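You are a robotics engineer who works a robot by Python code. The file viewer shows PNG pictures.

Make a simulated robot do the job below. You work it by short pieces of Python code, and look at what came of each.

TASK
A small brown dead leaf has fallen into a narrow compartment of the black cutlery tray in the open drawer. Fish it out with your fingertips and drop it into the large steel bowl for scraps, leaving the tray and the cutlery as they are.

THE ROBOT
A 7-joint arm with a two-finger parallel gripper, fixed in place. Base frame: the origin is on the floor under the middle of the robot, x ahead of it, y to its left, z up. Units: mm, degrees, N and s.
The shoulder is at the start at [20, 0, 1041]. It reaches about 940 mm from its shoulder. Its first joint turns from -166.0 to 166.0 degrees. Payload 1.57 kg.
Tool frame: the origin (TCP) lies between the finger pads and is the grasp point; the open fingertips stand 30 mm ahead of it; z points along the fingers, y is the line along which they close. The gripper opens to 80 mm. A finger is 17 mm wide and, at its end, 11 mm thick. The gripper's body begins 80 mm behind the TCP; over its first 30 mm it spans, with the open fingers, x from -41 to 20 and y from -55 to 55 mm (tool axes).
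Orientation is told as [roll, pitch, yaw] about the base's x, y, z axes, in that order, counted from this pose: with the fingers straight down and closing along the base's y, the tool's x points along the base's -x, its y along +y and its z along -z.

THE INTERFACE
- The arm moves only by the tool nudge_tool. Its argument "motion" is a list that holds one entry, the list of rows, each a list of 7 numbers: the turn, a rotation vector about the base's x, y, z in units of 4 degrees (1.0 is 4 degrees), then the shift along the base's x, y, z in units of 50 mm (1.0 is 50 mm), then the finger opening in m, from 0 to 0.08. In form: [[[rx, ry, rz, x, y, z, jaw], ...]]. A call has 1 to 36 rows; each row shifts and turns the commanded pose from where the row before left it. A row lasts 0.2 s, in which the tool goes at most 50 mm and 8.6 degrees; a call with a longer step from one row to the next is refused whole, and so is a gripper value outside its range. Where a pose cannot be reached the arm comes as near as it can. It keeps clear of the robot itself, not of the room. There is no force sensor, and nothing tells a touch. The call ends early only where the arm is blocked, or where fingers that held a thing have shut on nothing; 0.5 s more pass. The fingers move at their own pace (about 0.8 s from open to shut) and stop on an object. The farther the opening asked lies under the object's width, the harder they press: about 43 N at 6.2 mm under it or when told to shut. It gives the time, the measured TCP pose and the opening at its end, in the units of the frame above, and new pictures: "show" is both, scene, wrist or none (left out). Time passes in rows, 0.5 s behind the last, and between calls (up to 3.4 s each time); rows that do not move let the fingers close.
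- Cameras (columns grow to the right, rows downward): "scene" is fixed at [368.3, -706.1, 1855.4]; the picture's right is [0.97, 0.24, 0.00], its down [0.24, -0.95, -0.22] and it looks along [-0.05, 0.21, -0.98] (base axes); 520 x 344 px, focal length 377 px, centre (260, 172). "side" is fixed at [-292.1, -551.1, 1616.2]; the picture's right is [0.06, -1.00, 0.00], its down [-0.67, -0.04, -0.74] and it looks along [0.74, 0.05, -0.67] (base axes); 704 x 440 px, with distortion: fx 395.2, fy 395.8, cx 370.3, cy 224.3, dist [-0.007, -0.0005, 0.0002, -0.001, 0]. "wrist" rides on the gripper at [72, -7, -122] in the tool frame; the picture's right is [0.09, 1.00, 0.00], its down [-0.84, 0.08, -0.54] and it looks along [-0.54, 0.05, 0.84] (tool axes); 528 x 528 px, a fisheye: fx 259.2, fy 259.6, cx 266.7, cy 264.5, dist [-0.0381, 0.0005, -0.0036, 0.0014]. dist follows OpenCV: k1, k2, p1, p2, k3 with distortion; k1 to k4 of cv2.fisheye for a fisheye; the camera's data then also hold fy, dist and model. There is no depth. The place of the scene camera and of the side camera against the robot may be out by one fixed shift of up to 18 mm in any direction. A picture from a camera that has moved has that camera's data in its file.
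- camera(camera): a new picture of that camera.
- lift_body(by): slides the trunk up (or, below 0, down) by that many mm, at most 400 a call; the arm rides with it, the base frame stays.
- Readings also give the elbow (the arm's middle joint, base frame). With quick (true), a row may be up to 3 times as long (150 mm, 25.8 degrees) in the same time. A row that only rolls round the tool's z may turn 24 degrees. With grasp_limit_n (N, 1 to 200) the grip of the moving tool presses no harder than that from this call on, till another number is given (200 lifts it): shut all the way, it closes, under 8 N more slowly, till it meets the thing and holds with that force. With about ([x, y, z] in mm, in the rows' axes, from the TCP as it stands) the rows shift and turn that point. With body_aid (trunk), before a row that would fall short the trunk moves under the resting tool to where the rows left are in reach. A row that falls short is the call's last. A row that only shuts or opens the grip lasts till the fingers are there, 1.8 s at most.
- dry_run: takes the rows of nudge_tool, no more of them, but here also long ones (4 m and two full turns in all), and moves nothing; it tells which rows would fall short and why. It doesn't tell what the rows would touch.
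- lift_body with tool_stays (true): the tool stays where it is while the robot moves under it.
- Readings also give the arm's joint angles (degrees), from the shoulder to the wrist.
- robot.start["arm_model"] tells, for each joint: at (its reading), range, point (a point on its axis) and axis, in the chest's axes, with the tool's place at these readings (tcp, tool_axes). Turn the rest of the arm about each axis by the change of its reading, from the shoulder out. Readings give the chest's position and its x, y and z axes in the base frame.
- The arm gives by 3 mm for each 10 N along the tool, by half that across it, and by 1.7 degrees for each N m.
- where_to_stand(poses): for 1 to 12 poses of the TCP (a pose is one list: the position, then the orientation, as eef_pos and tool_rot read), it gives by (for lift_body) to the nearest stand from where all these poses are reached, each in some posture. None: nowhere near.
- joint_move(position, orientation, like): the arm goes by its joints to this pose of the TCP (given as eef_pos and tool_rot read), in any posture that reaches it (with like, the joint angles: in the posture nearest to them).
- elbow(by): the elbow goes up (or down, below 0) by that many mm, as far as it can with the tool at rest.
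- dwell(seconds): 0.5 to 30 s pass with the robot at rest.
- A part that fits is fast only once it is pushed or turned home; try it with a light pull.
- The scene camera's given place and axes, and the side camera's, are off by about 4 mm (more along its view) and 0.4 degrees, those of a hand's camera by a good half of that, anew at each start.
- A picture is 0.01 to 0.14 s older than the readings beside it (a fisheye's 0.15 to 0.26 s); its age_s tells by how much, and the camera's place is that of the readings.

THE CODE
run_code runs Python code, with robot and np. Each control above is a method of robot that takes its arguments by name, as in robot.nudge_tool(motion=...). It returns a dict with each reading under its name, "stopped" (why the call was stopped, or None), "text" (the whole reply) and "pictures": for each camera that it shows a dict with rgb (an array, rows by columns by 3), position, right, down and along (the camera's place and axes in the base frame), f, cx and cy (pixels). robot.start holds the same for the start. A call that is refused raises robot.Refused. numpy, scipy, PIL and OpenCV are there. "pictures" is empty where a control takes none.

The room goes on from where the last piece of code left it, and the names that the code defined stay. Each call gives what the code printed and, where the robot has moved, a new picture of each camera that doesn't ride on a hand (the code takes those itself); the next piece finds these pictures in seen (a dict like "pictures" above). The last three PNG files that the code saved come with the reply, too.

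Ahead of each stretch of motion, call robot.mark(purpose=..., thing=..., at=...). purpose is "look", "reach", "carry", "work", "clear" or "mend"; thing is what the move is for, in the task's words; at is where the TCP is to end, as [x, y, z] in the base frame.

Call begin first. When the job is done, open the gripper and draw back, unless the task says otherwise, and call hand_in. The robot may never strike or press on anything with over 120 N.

Request:
begin()

```text
The code runs in /workdir/runs/start0.
time: 0.0
eef_pos: [179.3, -370.6, 1285.5]
tool_rot: [0.0, 0.0, 0.0]
finger_gap: 80.1
joint angles: [65.2, 5.5, -1.9, 71.4, 0.2, 103.1, -67.1]
elbow: [50.6, -65.2, 1394.8]
trunk travel left (down, up): [-56.0, 59.0]
chest position: [-0.6, 0.3, 1041.1]
chest axes: [[1.0, 0.0002, 0.0], [-0.0002, 1.0, 0.0], [0.0, 0.0, 1.0]]
at 0 s; pictures: scene, side
```

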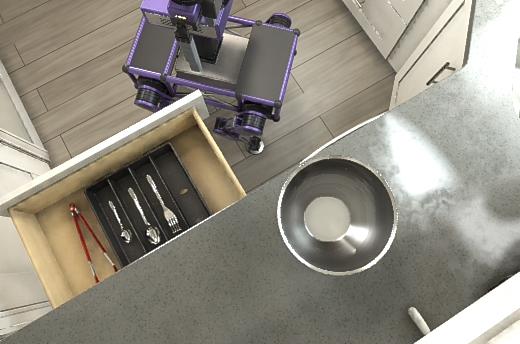

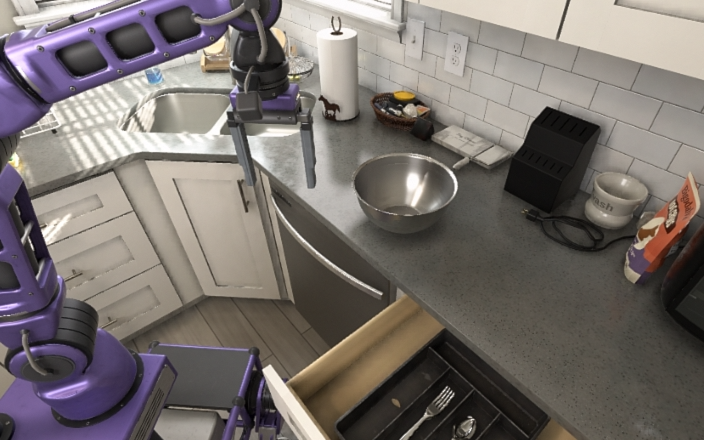

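```python
from PIL import Image
import cv2
print(robot.start.keys())
print(robot.start['arm_model'])
for k,p in robot.start['pictures'].items():
    print(k,{a:b for a,b in p.items() if a!='rgb'})
def crop(p,box,s,name):
    im=Image.fromarray(p['rgb'] if isinstance(p,dict) else p).crop(box)
    im=im.resize((int(im.width*s),int(im.height*s)),Image.BICUBIC); im.save(name)
P=robot.start['pictures']
crop(P['scene'],(60,100,260,290),5,'a.png')
crop(P['side'],(300,290,580,440),4,'b.png')
w=robot.camera(camera='wrist')
print(w['text'])
W0=w['pictures']['wrist']
print({a:b for a,b in W0.items() if a!='rgb'})
crop(W0,(0,0,528,528),2,'c.png')
```

```text
dict_keys(['stopped', 'text', 'time', 'eef_pos', 'tool_rot', 'finger_gap', 'joint angles', 'elbow', 'trunk travel left (down, up)', 'chest position', 'chest axes', 'pictures', 'arm_model'])
{'at': [65.25, 5.54, -1.85, 71.42, 0.18, 103.05, -67.06], 'range': [[-164.0, 164.0], [-84.0, 118.0], [-147.0, 147.0], [2.0, 147.0], [-164.0, 164.0], [-115.0, 115.0], [-172.0, 172.0]], 'point': [[20.0, 0.0, -150.0], [20.0, 0.0, 0.0], [24.4, -9.5, 107.5], [48.5, -64.6, 354.8], [88.0, -157.5, 415.2], [178.4, -371.0, 468.9], [178.4, -371.0, 398.9]], 'axis': [[0.0, 0.0, -1.0], [0.9081, 0.4187, 0.0], [0.0404, -0.0876, 0.9953], [0.9211, 0.3893, -0.0031], [0.3799, -0.8971, 0.2258], [0.9209, 0.3899, -0.0001], [-0.0001, 0.0001, -1.0]], 'slides': [False, False, False, False, False, False, False], 'tcp': [178.4, -371.0, 243.9], 'tool_axes': [[-1.0, -0.0002, 0.0001], [-0.0002, 1.0, 0.0001], [-0.0001, 0.0001, -1.0]]}
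scene {'position': array([ 368.3, -706.1, 1855.4]), 'right': array([0.9702, 0.2424, 0.    ]), 'down': array([ 0.2367, -0.9474, -0.2156]), 'along': array([-0.0523,  0.2092, -0.9765]), 'f': 377.2, 'cx': 260.0, 'cy': 172.0, 'age_s': 0.072}
wrist {'position': array([ 106.1, -377.7, 1408.1]), 'right': array([-0.0925,  0.9957, -0.0021]), 'down': array([0.8364, 0.0789, 0.5423]), 'along': array([ 0.5402,  0.0484, -0.8401]), 'f': 259.2, 'cx': 266.7, 'cy': 264.5, 'fy': 259.6, 'dist': array([-0.0381,  0.0005, -0.0036,  0.0014]), 'model': 'fisheye', 'age_s': 0.18}
side {'position': array([-292.1, -551.1, 1616.2]), 'right': array([ 0.0647, -0.9979,  0.    ]), 'down': array([-0.6703, -0.0435, -0.7408]), 'along': array([ 0.7393,  0.0479, -0.6717]), 'f': 395.2, 'cx': 370.3, 'cy': 224.3, 'fy': 395.8, 'dist': array([-0.007 , -0.0005,  0.0002, -0.001 ,  0.    ]), 'model': 'radial', 'age_s': 0.087}
taken
{'position': array([ 106.1, -377.7, 1408.1]), 'right': array([-0.0925,  0.9957, -0.0021]), 'down': array([0.8364, 0.0789, 0.5423]), 'along': array([ 0.5402,  0.0484, -0.8401]), 'f': 259.2, 'cx': 266.7, 'cy': 264.5, 'fy': 259.6, 'dist': array([-0.0381,  0.0005, -0.0036,  0.0014]), 'model': 'fisheye', 'age_s': 0.18}
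at 0 s; pictures: a.png, b.png, c.png
```

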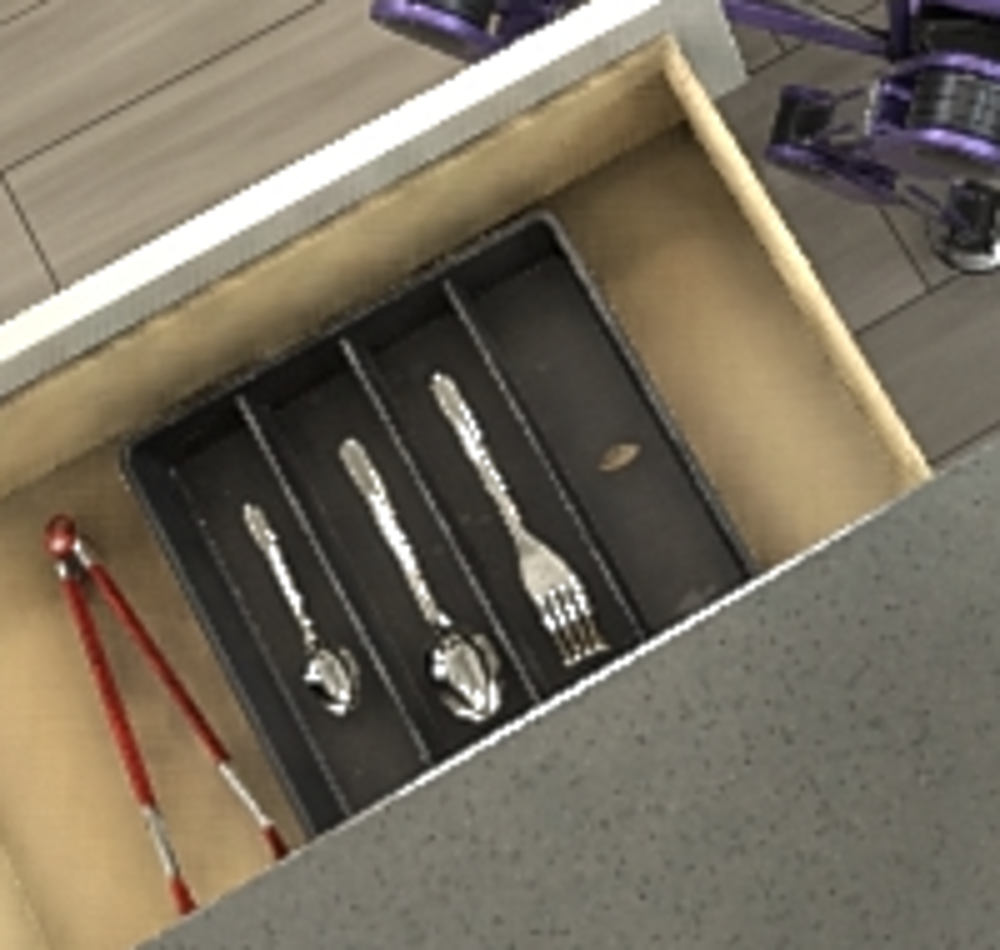

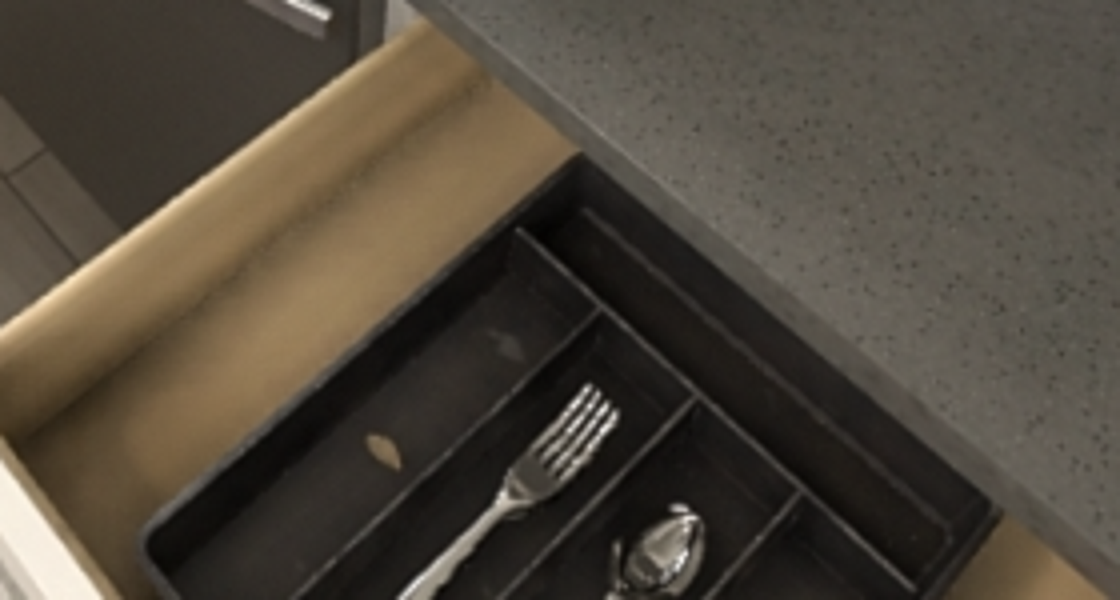

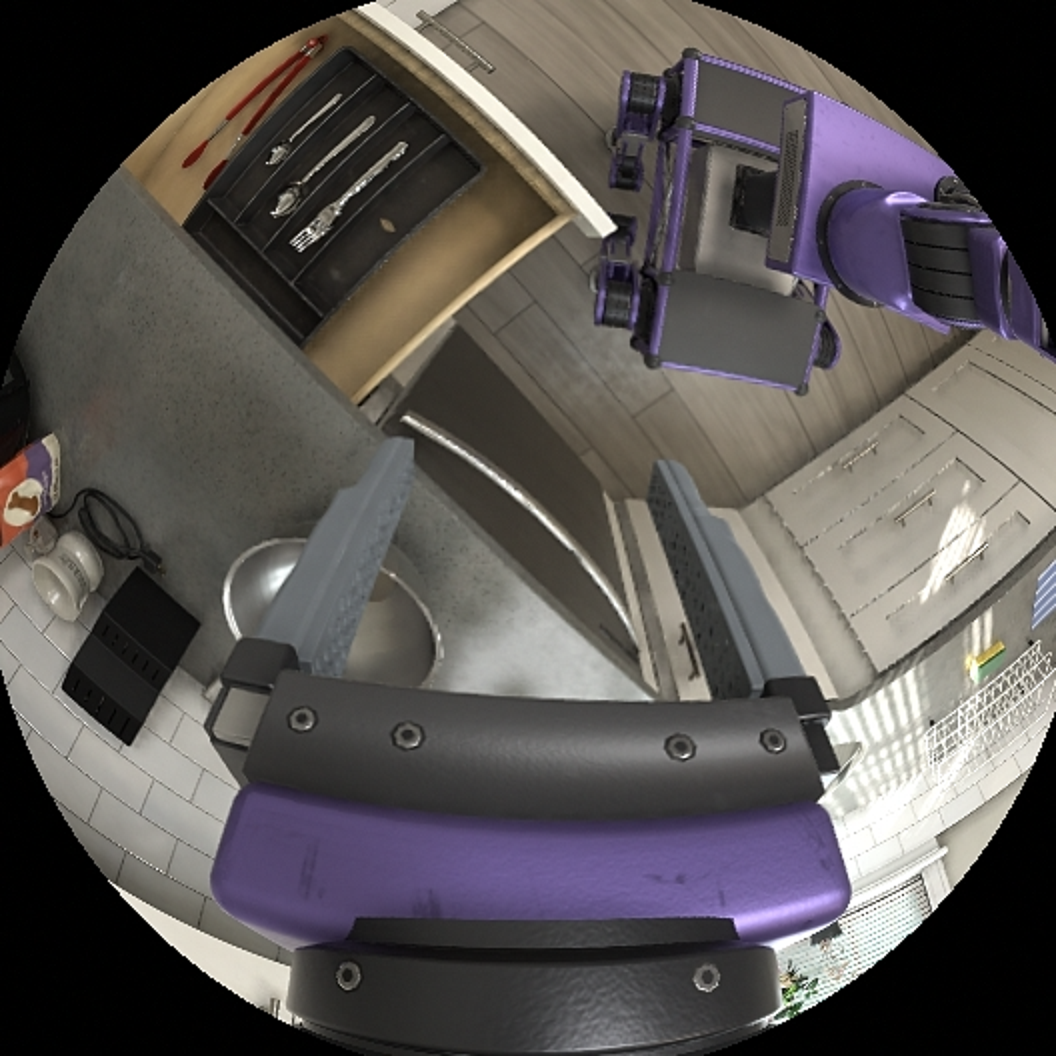

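```python
def Kof(p): return np.array([[p['f'],0,p['cx']],[0,p.get('fy',p['f']),p['cy']],[0,0,1.]])
def Rof(p): return np.array([p['right'],p['down'],p['along']],float)
def ray(p,uv):
    uv=np.array(uv,float).reshape(1,1,2)
    m=p.get('model')
    if m=='fisheye': n=cv2.fisheye.undistortPoints(uv,Kof(p),np.array(p['dist'],float)).ravel()
    elif m: n=cv2.undistortPoints(uv,Kof(p),np.array(p['dist'],float)).ravel()
    else: n=(uv.ravel()-[p['cx'],p['cy']])/p['f']
    d=Rof(p).T@np.array([n[0],n[1],1]); return np.array(p['position'],float),d/np.linalg.norm(d)
def proj(p,X):
    X=np.atleast_2d(np.array(X,float)); c=(X-p['position'])@Rof(p).T
    m=p.get('model')
    if m=='fisheye':
        r=np.hypot(c[:,0],c[:,1]); th=np.arctan2(r,c[:,2]); k=p['dist']
        td=th*(1+k[0]*th**2+k[1]*th**4+k[2]*th**6+k[3]*th**8)
        return np.c_[p['cx']+p['f']*td*c[:,0]/r, p['cy']+p['fy']*td*c[:,1]/r]
    if m: return cv2.projectPoints(c,np.zeros(3),np.zeros(3),Kof(p),np.array(p['dist'],float))[0].reshape(-1,2)
    return c[:,:2]/c[:,2:]*p['f']+[p['cx'],p['cy']]
def tri(*obs):
    A=np.zeros((3,3));b=np.zeros(3);rs=[ray(p,uv) for p,uv in obs]
    for o,d in rs:
        M=np.eye(3)-np.outer(d,d);A+=M;b+=M@o
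    X=np.linalg.solve(A,b)
    return X.round(1),[round(np.linalg.norm(np.cross(X-o,d)),1) for o,d in rs]
def onz(p,uv,z):
    o,d=ray(p,uv); return o+d*(z-o[2])/d[2]
S,D=P['scene'],P['side']
sc=lambda x,y:(60+x/5-.5,100+y/5-.5); sd=lambda x,y:(300+x/4-.5,290+y/4-.5); wc=lambda x,y:(x/2-.5,y/2-.5)
print('leaf',tri((S,sc(619,457)),(D,sd(384,451))),tri((S,sc(619,457)),(D,sd(384,451)),(W0,wc(388,226))))
print('tray corner front right',tri((S,sc(548,212)),(D,sd(143,535)),(W0,wc(484,170))))
print('drawer corner',tri((S,sc(668,40)),(W0,wc(573,212))))
print('fork tip',tri((S,sc(585,655)),(D,sd(604,398)),(W0,wc(297,246))))
crop(W0,(90,10,290,210),5,'a.png')
crop(S,(260,140,420,300),6,'b.png')
crop(D,(330,130,480,250),6,'c.png')
```

```text
leaf (array([  97.2, -580.3,  731.4]), [np.float64(2.2), np.float64(2.2)]) (array([  97.8, -577. ,  722.7]), [np.float64(2.2), np.float64(6.2), np.float64(6.1)])
tray corner front right (array([  25.7, -451.7,  773.2]), [np.float64(1.6), np.float64(7.4), np.float64(6.3)])
drawer corner (array([  72.3, -339.2,  805.1]), [np.float64(0.1), np.float64(0.1)])
fork tip (array([ 119.1, -696.6,  754.6]), [np.float64(1.8), np.float64(7.6), np.float64(7.3)])
at 0 s; pictures: a.png, b.png, c.png
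```

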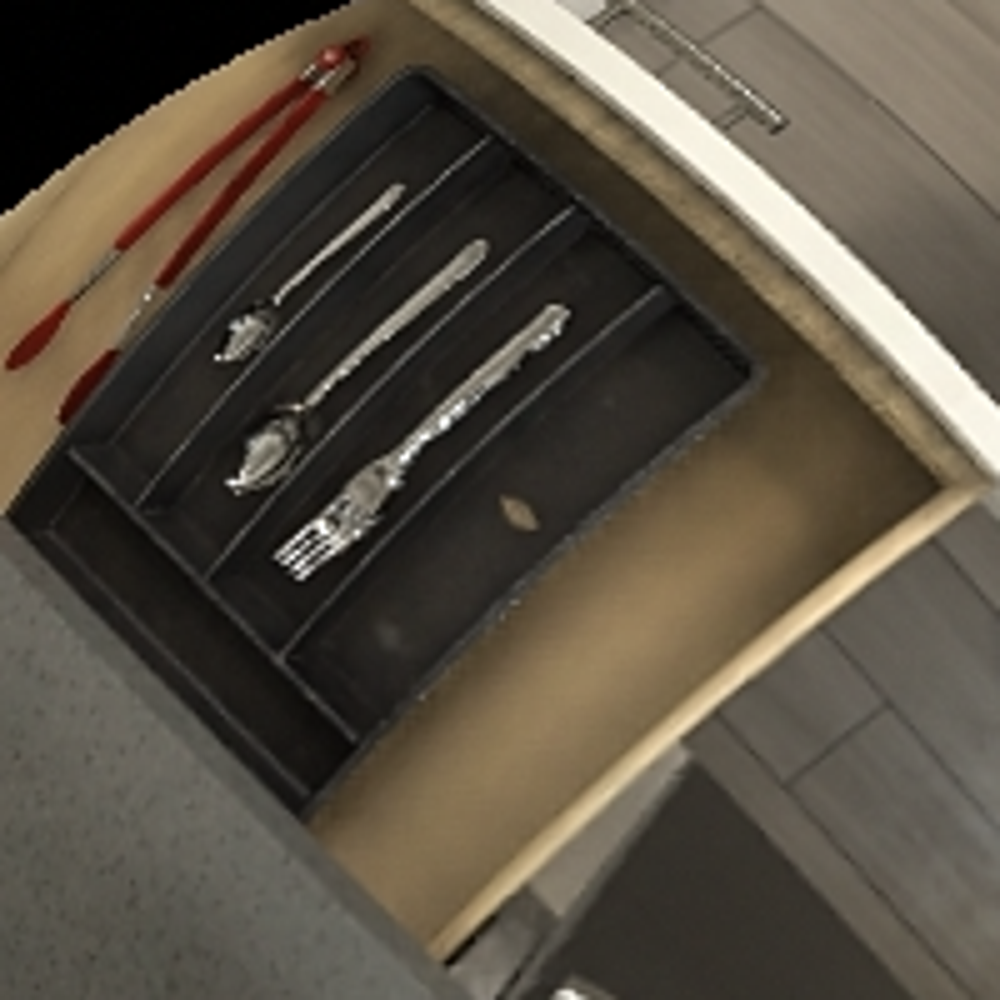

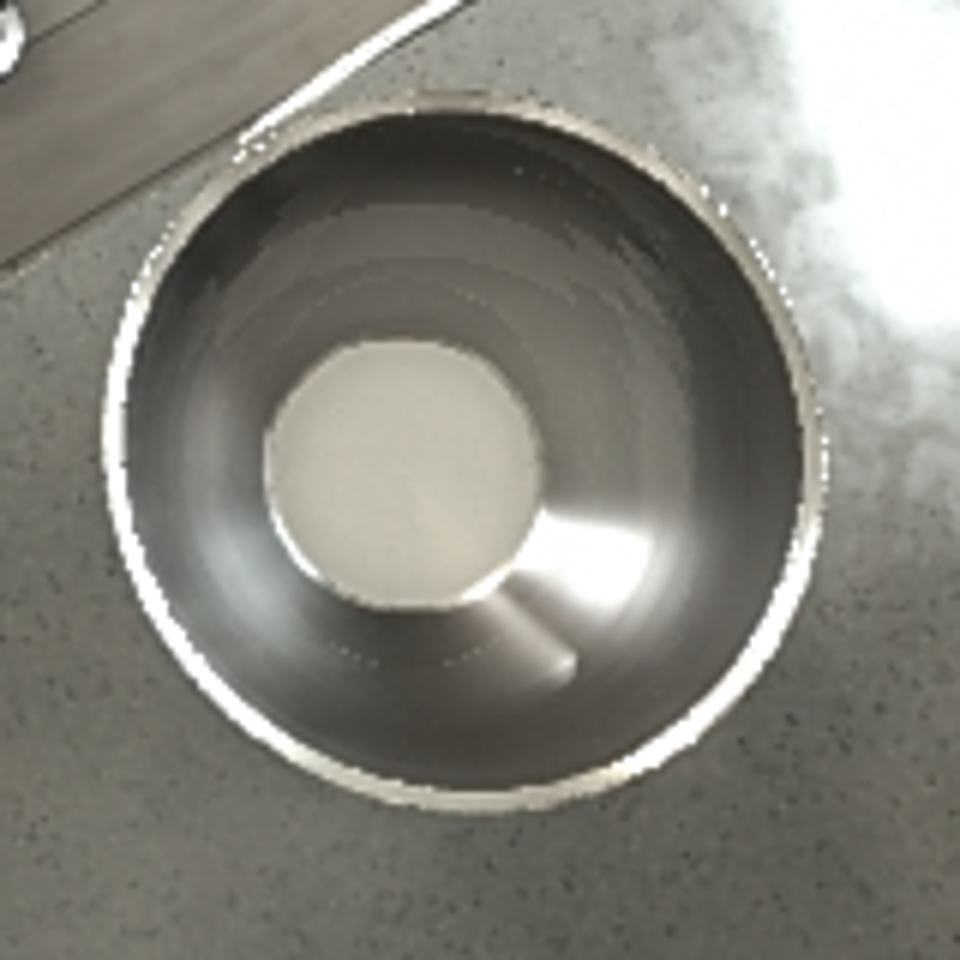

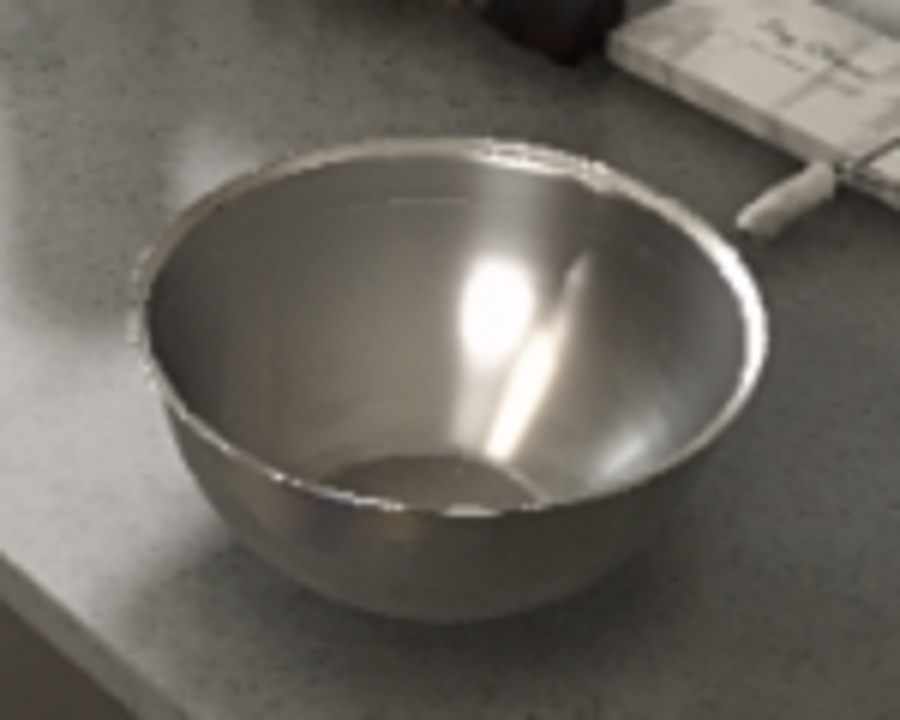

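```python
from scipy.optimize import least_squares
from scipy.spatial.transform import Rotation as Rot
np.set_printoptions(precision=1,suppress=True)
w5=lambda x,y:(90+x/5-.5,10+y/5-.5)
s6=lambda x,y:(260+x/6-.5,140+y/6-.5); d6=lambda x,y:(330+x/6-.5,130+y/6-.5)
rimS=[s6(*q) for q in [(105,430),(460,93),(826,450),(480,812),(200,690),(720,720),(700,190),(210,190)]]
rimD=[d6(*q) for q in [(135,310),(450,138),(768,330),(470,517),(250,475),(700,452),(680,212),(250,176)]]
def f(x):
    return [np.linalg.norm(onz(p,uv,x[2])[:2]-x[:2])-x[3] for p,l in ((S,rimS),(D,rimD)) for uv in l]
r=least_squares(f,[500,-600,1000,130]);print('bowl',r.x,r.fun)
# counter edge
for z in (880,900,915,930):
    a=onz(S,sc(140,945),z);b=onz(S,sc(930,480),z);c=onz(D,sd(450,15),z);d=onz(D,sd(1110,548),z)
    u=(b-a)/np.linalg.norm(b-a);n=np.array([-u[1],u[0],0])
    print(z,a,b,np.degrees(np.arctan2(u[1],u[0])),(c-a)@n,(d-a)@n,'leaf dist',(np.array([97,-580,0])-a)@n)
print('div/cross',tri((D,sd(602,308)),(W0,w5(281,660))))
print('cross/wall',tri((D,sd(519,229)),(W0,w5(357,742))))
for z in (770,780):
    for nm,p,l in (('wall S',S,[sc(555,220),sc(755,570)]),('div S',S,[sc(448,282),sc(645,635)]),('wall D',D,[sd(150,525),sd(580,155)]),('div D',D,[sd(300,595),sd(602,308)]),('wall W',W0,[w5(760,378),w5(308,820)]),('div W',W0,[w5(662,288),w5(281,660)])):
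        a,b=[onz(p,q,z) for q in l];u=(b-a)/np.linalg.norm(b-a);n=np.array([-u[1],u[0],0])
        print(z,nm,a,b,round(np.degrees(np.arctan2(u[1],u[0])),1),round((np.array([97,-580,0])-a)@n,1))
for p,l in ((S,[sc(597,469),sc(641,446)]),(D,[sd(401,470),sd(367,434)]),(W0,[w5(500,494),w5(537,530)])):
    a,b=[onz(p,q,728) for q in l];print(a,b,np.linalg.norm(b-a),np.degrees(np.arctan2(*(b-a)[1::-1])))
print(proj(D,[[179.3,-370.6+45,1255.5],[179.3,-370.6-45,1255.5]]),proj(S,[[179.3,-370.6+45,1255.5],[179.3,-370.6-45,1255.5]]))
print(proj(W0,[[179.3,-370.6+40,1255.5],[179.3,-370.6-40,1255.5]])*2)
crop(D,(200,40,350,210),6,'a.png')
crop(S,(130,0,250,100),8,'b.png')
crop(W0,(130,190,410,370),4,'c.png')
```

```text
bowl [ 508.1 -580.8 1037.9  130.3] [-1.1  1.7  0.7 -2.7 -1.1 -1.   1.7 -0.1 -3.6  2.3  2.9 -0.2  2.   0.9
 -0.2 -2.3]
880 [ -27.1 -887.8  880. ] [ 294.5 -567.3  880. ] 44.88895309923733 -25.17711137911279 -34.18814030795895 leaf dist 130.427319226971
900 [ -19. -884.  900.] [ 296.1 -570.2  900. ] 44.88895309923734 -9.850276136651038 -18.61650667025535 leaf dist 133.51071877691382
915 [ -13.  -881.2  915. ] [ 297.2 -572.3  915. ] 44.88895309923734 1.644850295195338 -6.937781441977738 leaf dist 135.82326843937096
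930 [  -6.9 -878.4  930. ] [ 298.3 -574.4  930. ] 44.88895309923734 13.139976727041775 4.740943786299836 leaf dist 138.1358181018281
div/cross (array([ 174.2, -702.2,  752.2]), [np.float64(6.1), np.float64(6.1)])
cross/wall (array([ 223. , -656.4,  751.4]), [np.float64(5.9), np.float64(5.9)])
770 wall S [  28.7 -453.7  770. ] [ 201.6 -626.7  770. ] -45.0 -41.0
770 div S [ -21.8 -506.   770. ] [ 150.7 -677.7  770. ] -44.9 31.3
770 wall D [  34.  -461.4  770. ] [ 269.7 -698.8  770. ] -45.2 -38.9
770 div D [   5.3 -540.5  770. ] [ 169.  -703.9  770. ] -45.0 36.9
770 wall W [  26.2 -445.6  770. ] [ 258.8 -673.8  770. ] -44.4 -46.4
770 div W [ -22.1 -496.6  770. ] [ 169.1 -687.8  770. ] -45.0 25.2
780 wall S [  31.9 -456.   780. ] [ 203.2 -627.4  780. ] -45.0 -41.6
780 div S [ -18.2 -507.8  780. ] [ 152.7 -678.   780. ] -44.9 30.1
780 wall D [  30.1 -462.5  780. ] [ 263.1 -697.   780. ] -45.2 -35.4
780 div D [   1.8 -540.6  780. ] [ 163.5 -702.1  780. ] -45.0 39.4
780 wall W [  27.5 -444.5  780. ] [ 256.4 -669.1  780. ] -44.4 -48.0
780 div W [ -20.1 -494.7  780. ] [ 168.1 -682.9  780. ] -45.0 22.5
[  86. -588.  728.] [ 107.9 -568.   728. ] 29.59758513212376 42.48659179100401
[  88.3 -592.2  728. ] [ 107.1 -572.8  728. ] 27.032637935730147 45.752748273406965
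[  85.7 -580.9  728. ] [ 106.6 -559.5  728. ] 29.95766819721762 45.64845485582078
[[242.5 185.8]
 [301.  188.1]] [[209.1  17.9]
 [195.1  62.5]]
[[653.8 475.9]
 [414.4 455.7]]
at 0 s; pictures: a.png, b.png, c.png
```

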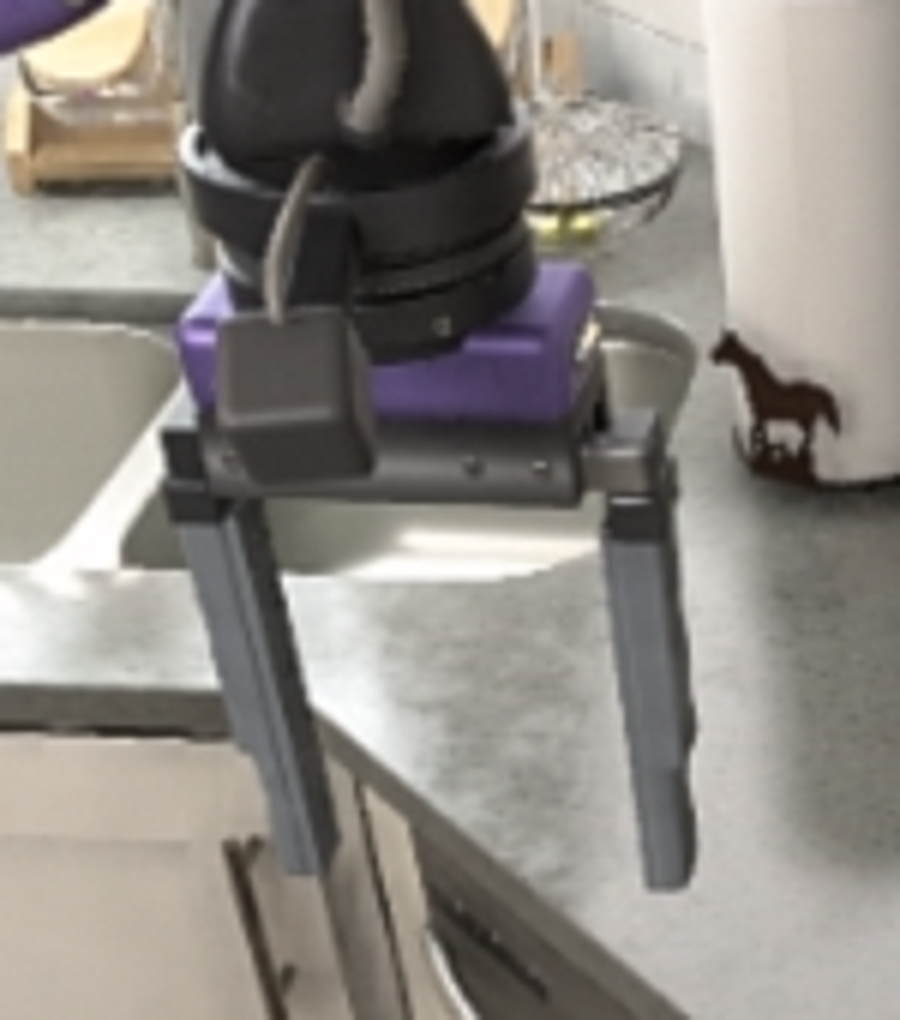

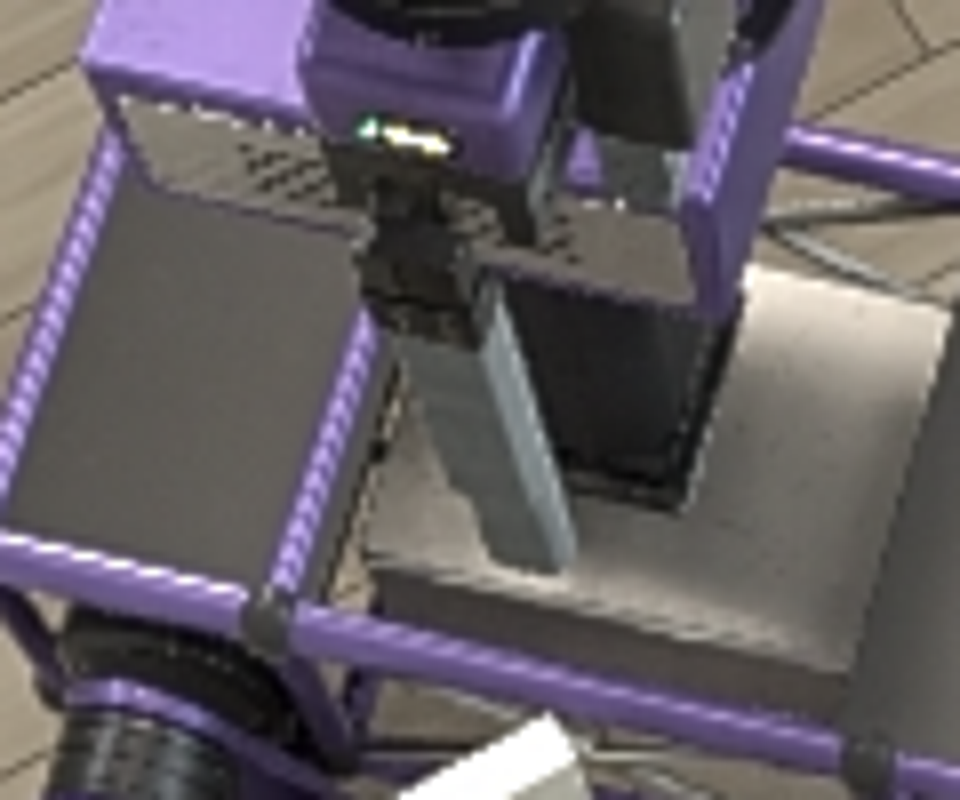

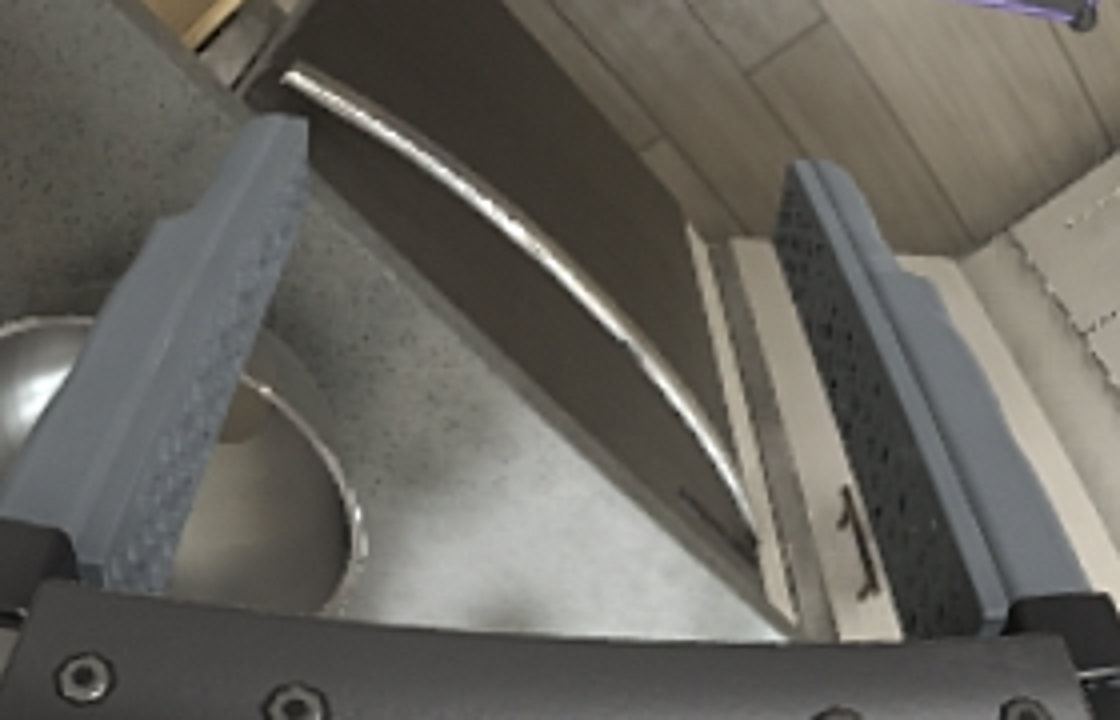

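```python
cur=dict(p=np.array(robot.start['eef_pos'],float),yaw=0.,jaw=0.08)
def mkrows(pts,yaws,jaws):
    rows=[];p=cur['p'];y=cur['yaw']
    for q,a,j in zip(pts,yaws,jaws):
        d=(q-p)/50; rows.append([0,0,float((a-y)/4),*map(float,d),float(j)]);p=q;y=a
    return rows
def ease(n):
    t=np.arange(1,n+1)/n; return t*t*(3-2*t)
def line(p,yaw,jaw,n):
    s=ease(n);p=np.array(p,float)
    return mkrows([cur['p']+(p-cur['p'])*k for k in s],cur['yaw']+(yaw-cur['yaw'])*s,[jaw]*n if abs(jaw-cur['jaw'])<0.02 else np.interp(np.arange(1,n+1),[0,n*0.6],[cur['jaw'],jaw]))
def go(rows,**kw):
    r=robot.nudge_tool(motion=[rows],**kw)
    a=np.array(rows);cur['p']=cur['p']+a[:,3:6].sum(0)*50;cur['yaw']+=a[:,2].sum()*4;cur['jaw']=a[-1,6]
    print(r['text']);return r
rows=line([97,-570,890],45,0.034,16)
print(robot.dry_run(motion=[rows+[[0,0,0,0,0,-2.8,0.034],[0,0,0,0,0,7.5,0.01],[0,0,0,8.2,0,0,0.01],[0,0,0,0,0,-2,0.01]]])['text'])
```

```text
would fall short: row 19, 20 (row 19: the arm is stretched; short by 181.0 mm and 0.0 degrees; no clear posture reaches the last pose from here; it does with the tool turned by [-21.0, -21.0, 0.0] degrees about the base axes; with body_aid the robot looks for a place from which the rows are in reach)
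at 0 s; pictures: scene, side
```

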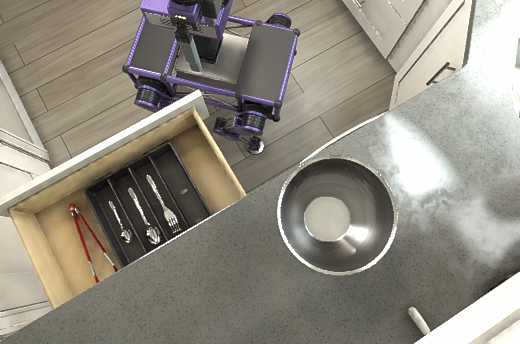

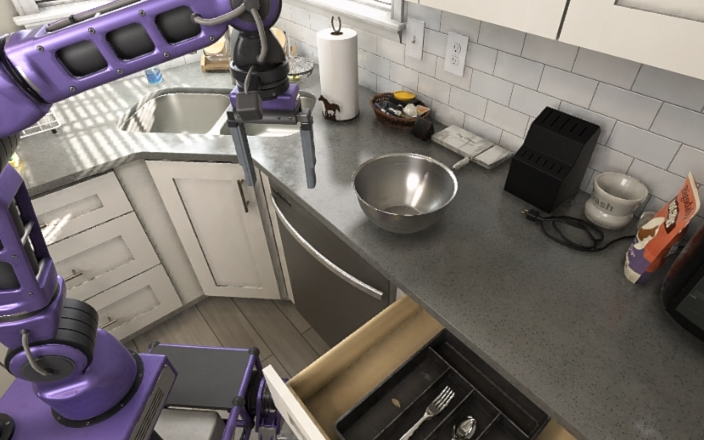

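```python
robot.mark(purpose='reach',thing='dead leaf',at=[97,-570,758])
r=go(rows,show='wrist')
W1=r['pictures']['wrist'];R1=r
crop(W1,(0,0,528,528),2,'a.png')
print(proj(W1,[97,-570,728]))
```

```text
time: 3.7
eef_pos: [95.5, -569.6, 889.6]
tool_rot: [0.2, 0.0, 45.1]
finger_gap: 34.0
joint angles: [81.3, 41.9, -1.6, 82.9, 1.2, 55.3, -128.3]
elbow: [57.4, -263.0, 1287.0]
joints allow a turn about the tool's z of: [340.0, -80.0]
trunk travel left (down, up): [-56.0, 59.0]
chest position: [-0.6, 0.3, 1041.1]
chest axes: [[1.0, 0.0, 0.0], [0.0, 1.0, 0.0], [0.0, 0.0, 1.0]]
[[266.4 182.6]]
at 4 s; pictures: scene, side, a.png
```

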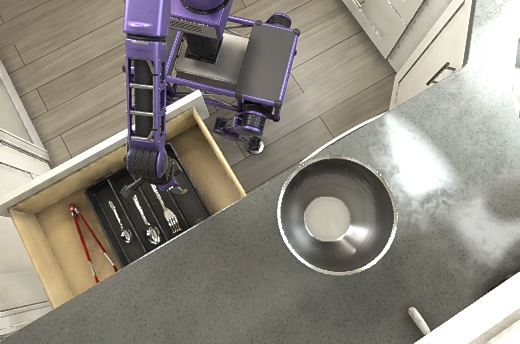

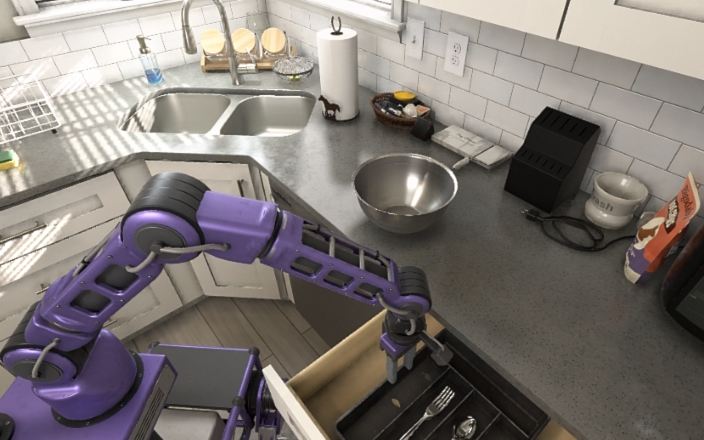

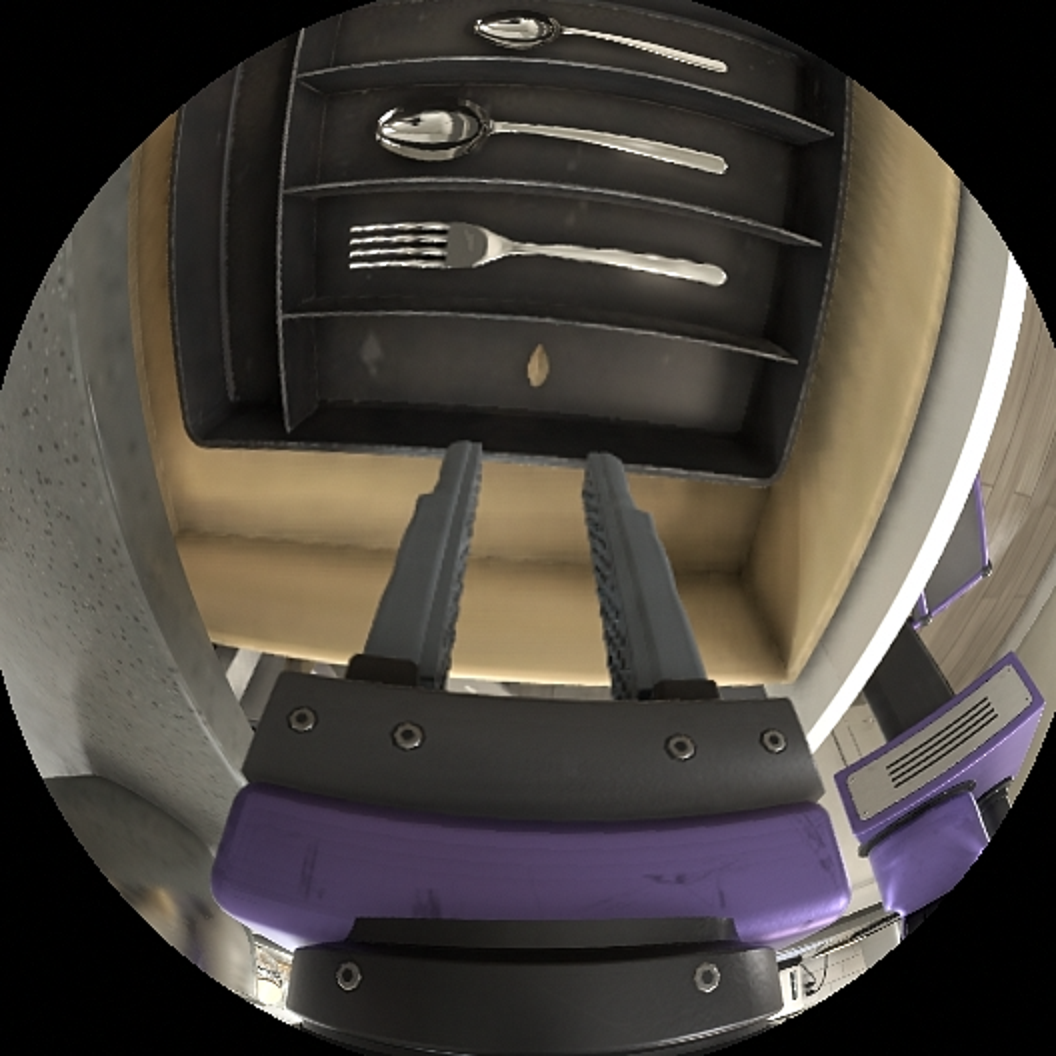

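```python
w=robot.camera(camera='wrist');W1b=w['pictures']['wrist']
print(W1['position'],W1b['position'])
def leafc(p,uv,h=20,show=False):
    u,v=int(uv[0]),int(uv[1]);a=p['rgb'][v-h:v+h,u-h:u+h].astype(float)
    s=a[...,0]-a[...,2];s=cv2.GaussianBlur(s,(0,0),0.6)
    R=a[...,0];bg=np.median(R[h//2:-h//2]); 
    m=(s>(np.median(s)+s[h-2:h+3,h-2:h+3].max())/2).astype(np.uint8)
    n,l=cv2.connectedComponents(m);m=(l==l[h,h]);md=cv2.dilate(m.astype(np.uint8),np.ones((3,3)))>0
    ring=(cv2.dilate(md.astype(np.uint8),np.ones((5,5)))>0)&~md;bg=np.median(R[ring])
    wt=np.clip((R-bg)/(np.median(R[m])-bg),0,1)*md
    yy,xx=np.mgrid[v-h:v+h,u-h:u+h];return np.array([(xx*wt).sum(),(yy*wt).sum()])/wt.sum()
c0=leafc(W0,(193.5,112.5),8);c1=leafc(W1b,(269,184));print(c0,c1,leafc(W1,(269,184)))
print(tri((W0,c0),(W1b,c1)))
print('div/cross',tri((W1b,wc(281,316)),(W0,w5(281,660))))
print('cross/wall',tri((W1b,wc(288,432)),(W0,w5(357,742))))
print('div/front',tri((W1b,wc(797,361)),(W0,w5(662,288))))
print('corner',tri((W1b,wc(776,481)),(W0,w5(762,378))))
crop(W1b,(210,140,330,260),8,'a.png')
crop(seen['side'],(360,320,480,430),8,'b.png')
```

```text
[  49.6 -627.7 1013.3] [  49.6 -627.7 1013.3]
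[193.3 112.3] [268.4 183.4] [268.4 183.4]
(array([  96.4, -568.8,  730.8]), [np.float64(1.0), np.float64(1.0)])
div/cross (array([ 169. , -689.5,  764.1]), [np.float64(1.2), np.float64(1.2)])
cross/wall (array([ 216.1, -643.4,  765.9]), [np.float64(1.7), np.float64(1.7)])
div/front (array([ -23.4, -497.4,  766.4]), [np.float64(0.6), np.float64(0.6)])
corner (array([  24.1, -444.5,  771.2]), [np.float64(2.2), np.float64(2.2)])
at 4 s; pictures: a.png, b.png
```

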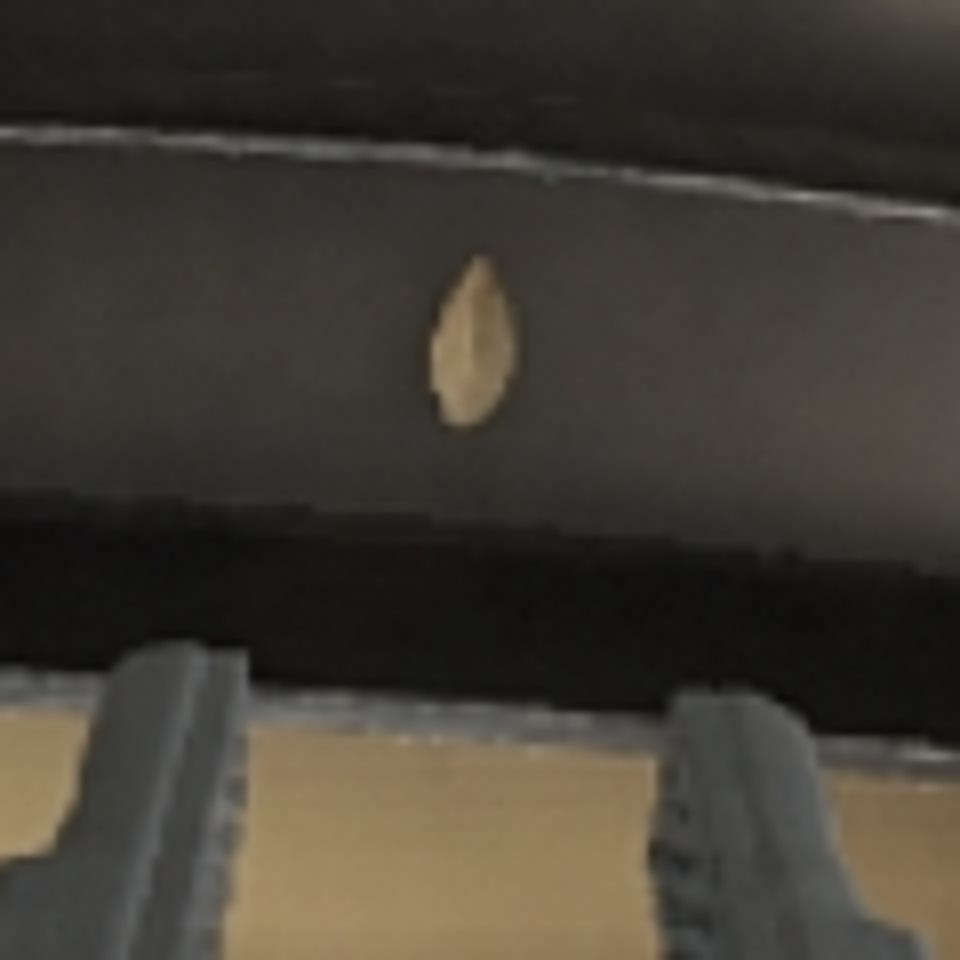

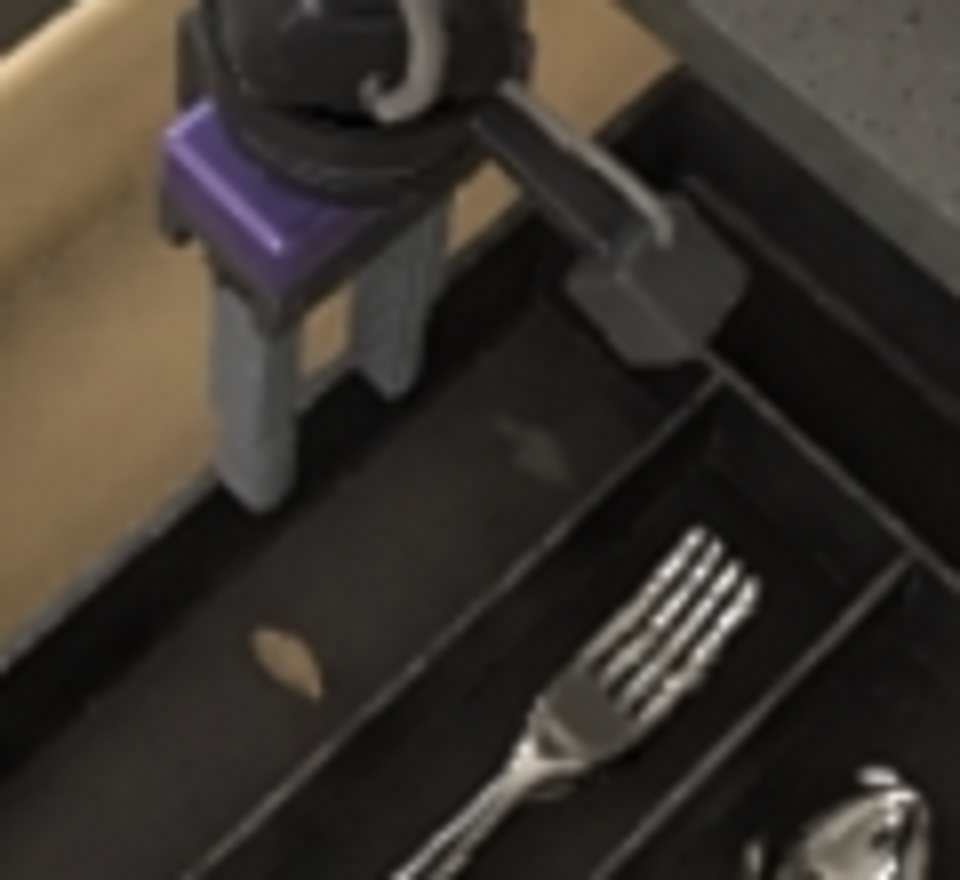

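```python
r=go(line([97.5,-569,784],45,0.034,7),show='wrist');R2=r
W2=robot.camera(camera='wrist')['pictures']['wrist']
crop(W2,(0,0,528,528),2,'a.png')
uv=proj(W2,[96.4,-568.8,730.8])[0];print(uv)
c2=leafc(W2,uv,30);print(c2,tri((W0,c0),(W1b,c1),(W2,c2)),tri((W1b,c1),(W2,c2)),tri((W0,c0),(W2,c2)))
crop(W2,(210,160,330,280),8,'b.png')
```

```text
time: 5.4
eef_pos: [97.9, -568.6, 782.4]
tool_rot: [0.2, 0.0, 45.0]
finger_gap: 34.0
joint angles: [81.5, 52.0, -1.1, 84.0, 1.1, 44.2, -127.9]
elbow: [61.2, -300.5, 1233.7]
joints allow a turn about the tool's z of: [340.0, -80.0]
trunk travel left (down, up): [-56.0, 59.0]
chest position: [-0.6, 0.3, 1041.1]
chest axes: [[1.0, 0.0, 0.0], [0.0, 1.0, 0.0], [0.0, 0.0, 1.0]]
[268.5 217.3]
[282.2 211. ] (array([  92.9, -567.8,  729.8]), [np.float64(4.7), np.float64(2.7), np.float64(7.3)]) (array([  90.6, -567.3,  730.5]), [np.float64(5.0), np.float64(5.0)]) (array([  91.7, -567.6,  729.2]), [np.float64(6.0), np.float64(6.0)])
at 5 s; pictures: scene, side, a.png, b.png
```

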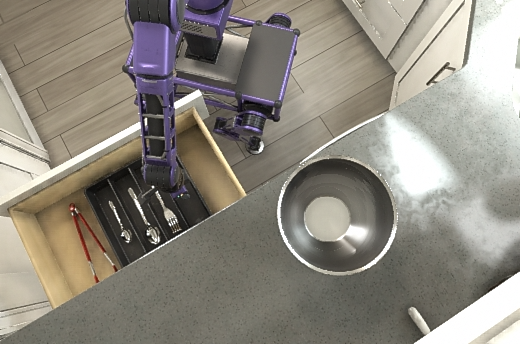

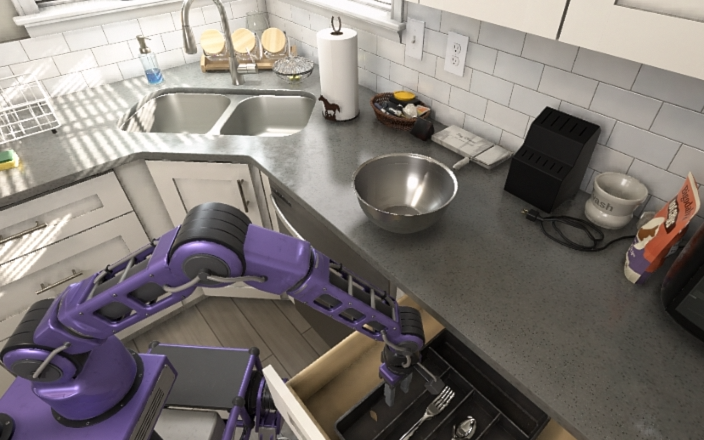

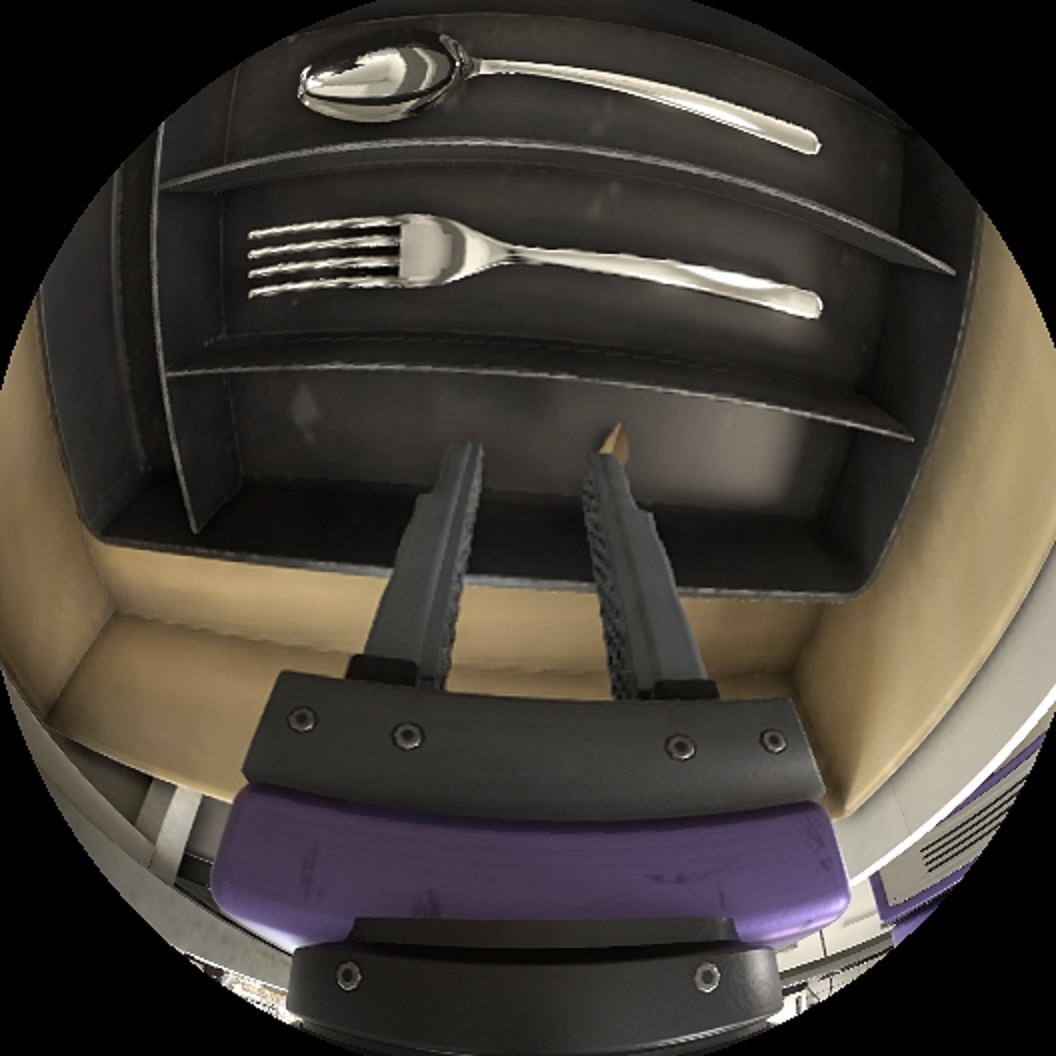

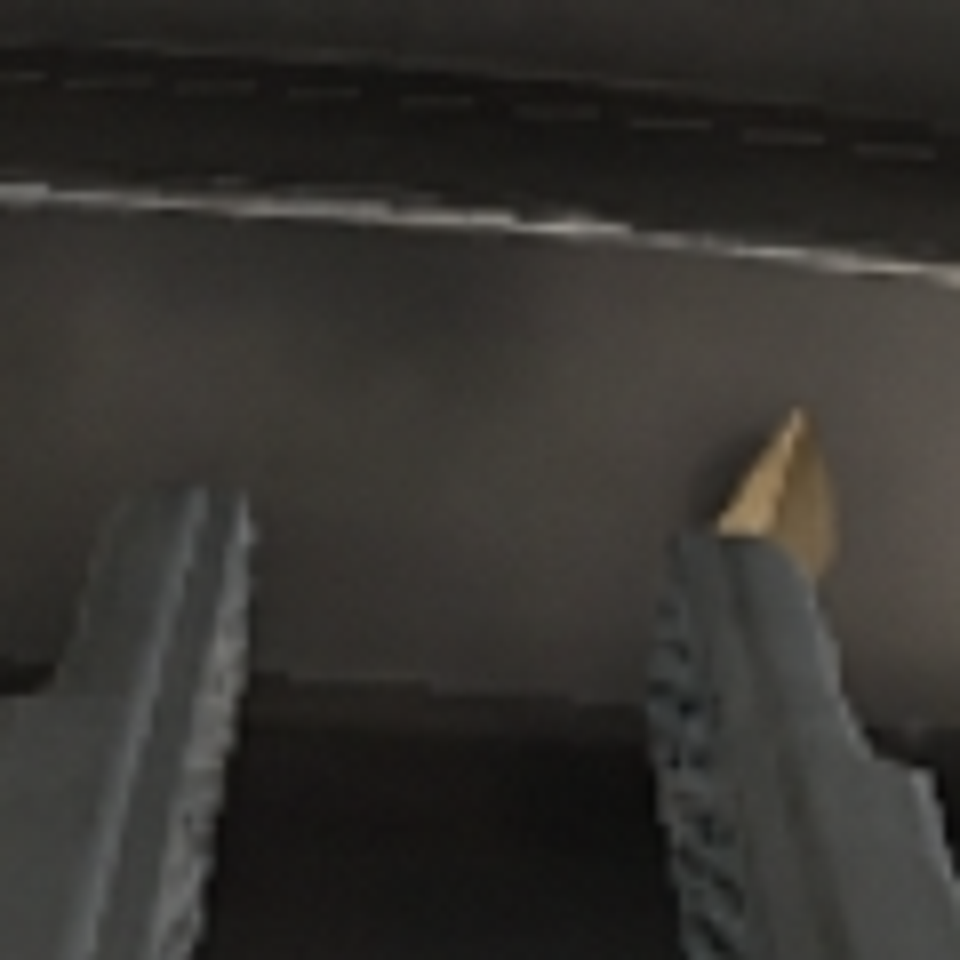

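```python
w=robot.camera(camera='wrist');W2b=w['pictures']['wrist']
D2=robot.camera(camera='side')['pictures']['side']
S2=robot.camera(camera='scene')['pictures']['scene']
crop(W2b,(250,180,350,280),9,'a.png')
im=np.hstack([D['rgb'][370:440,350:420],D2['rgb'][370:440,350:420]]);crop(im,(0,0,140,70),10,'b.png')
im=np.hstack([S['rgb'][135:225,140:220],S2['rgb'][135:225,140:220]]);crop(im,(0,0,160,90),8,'c.png')
print('div/cross',tri((W1b,wc(281,316)),(W0,w5(281,660)),(W2,wc(164,375))))
print('cross/wall',tri((W1b,wc(288,432)),(W0,w5(357,742)),(W2,wc(195,533))))
print('div/front',tri((W1b,wc(797,361)),(W0,w5(662,288)),(W2,wc(914,439))))
print('stain',tri((W1b,wc(371,350)),(W0,w5(388,633)),(W2,wc(304,407))))
t1=(210+483/8-.5,140+255/8-.5);t2=(210+802/8-.5,160+405/8-.5)
print('tip before',onz(W1b,t1,730),'now',onz(W2,t2,730))
```

```text
div/cross (array([ 169.6, -688.6,  761.3]), [np.float64(0.5), np.float64(3.0), np.float64(3.5)])
cross/wall (array([ 216.3, -642.3,  763.1]), [np.float64(0.2), np.float64(3.6), np.float64(3.6)])
div/front (array([ -23. , -497.2,  765.5]), [np.float64(1.3), np.float64(0.3), np.float64(1.2)])
stain (array([ 160.4, -640.1,  725.8]), [np.float64(0.6), np.float64(2.8), np.float64(3.4)])
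tip before [  85.4 -578.1  730. ] now [  69.7 -554.   730. ]
at 5 s; pictures: a.png, b.png, c.png
```

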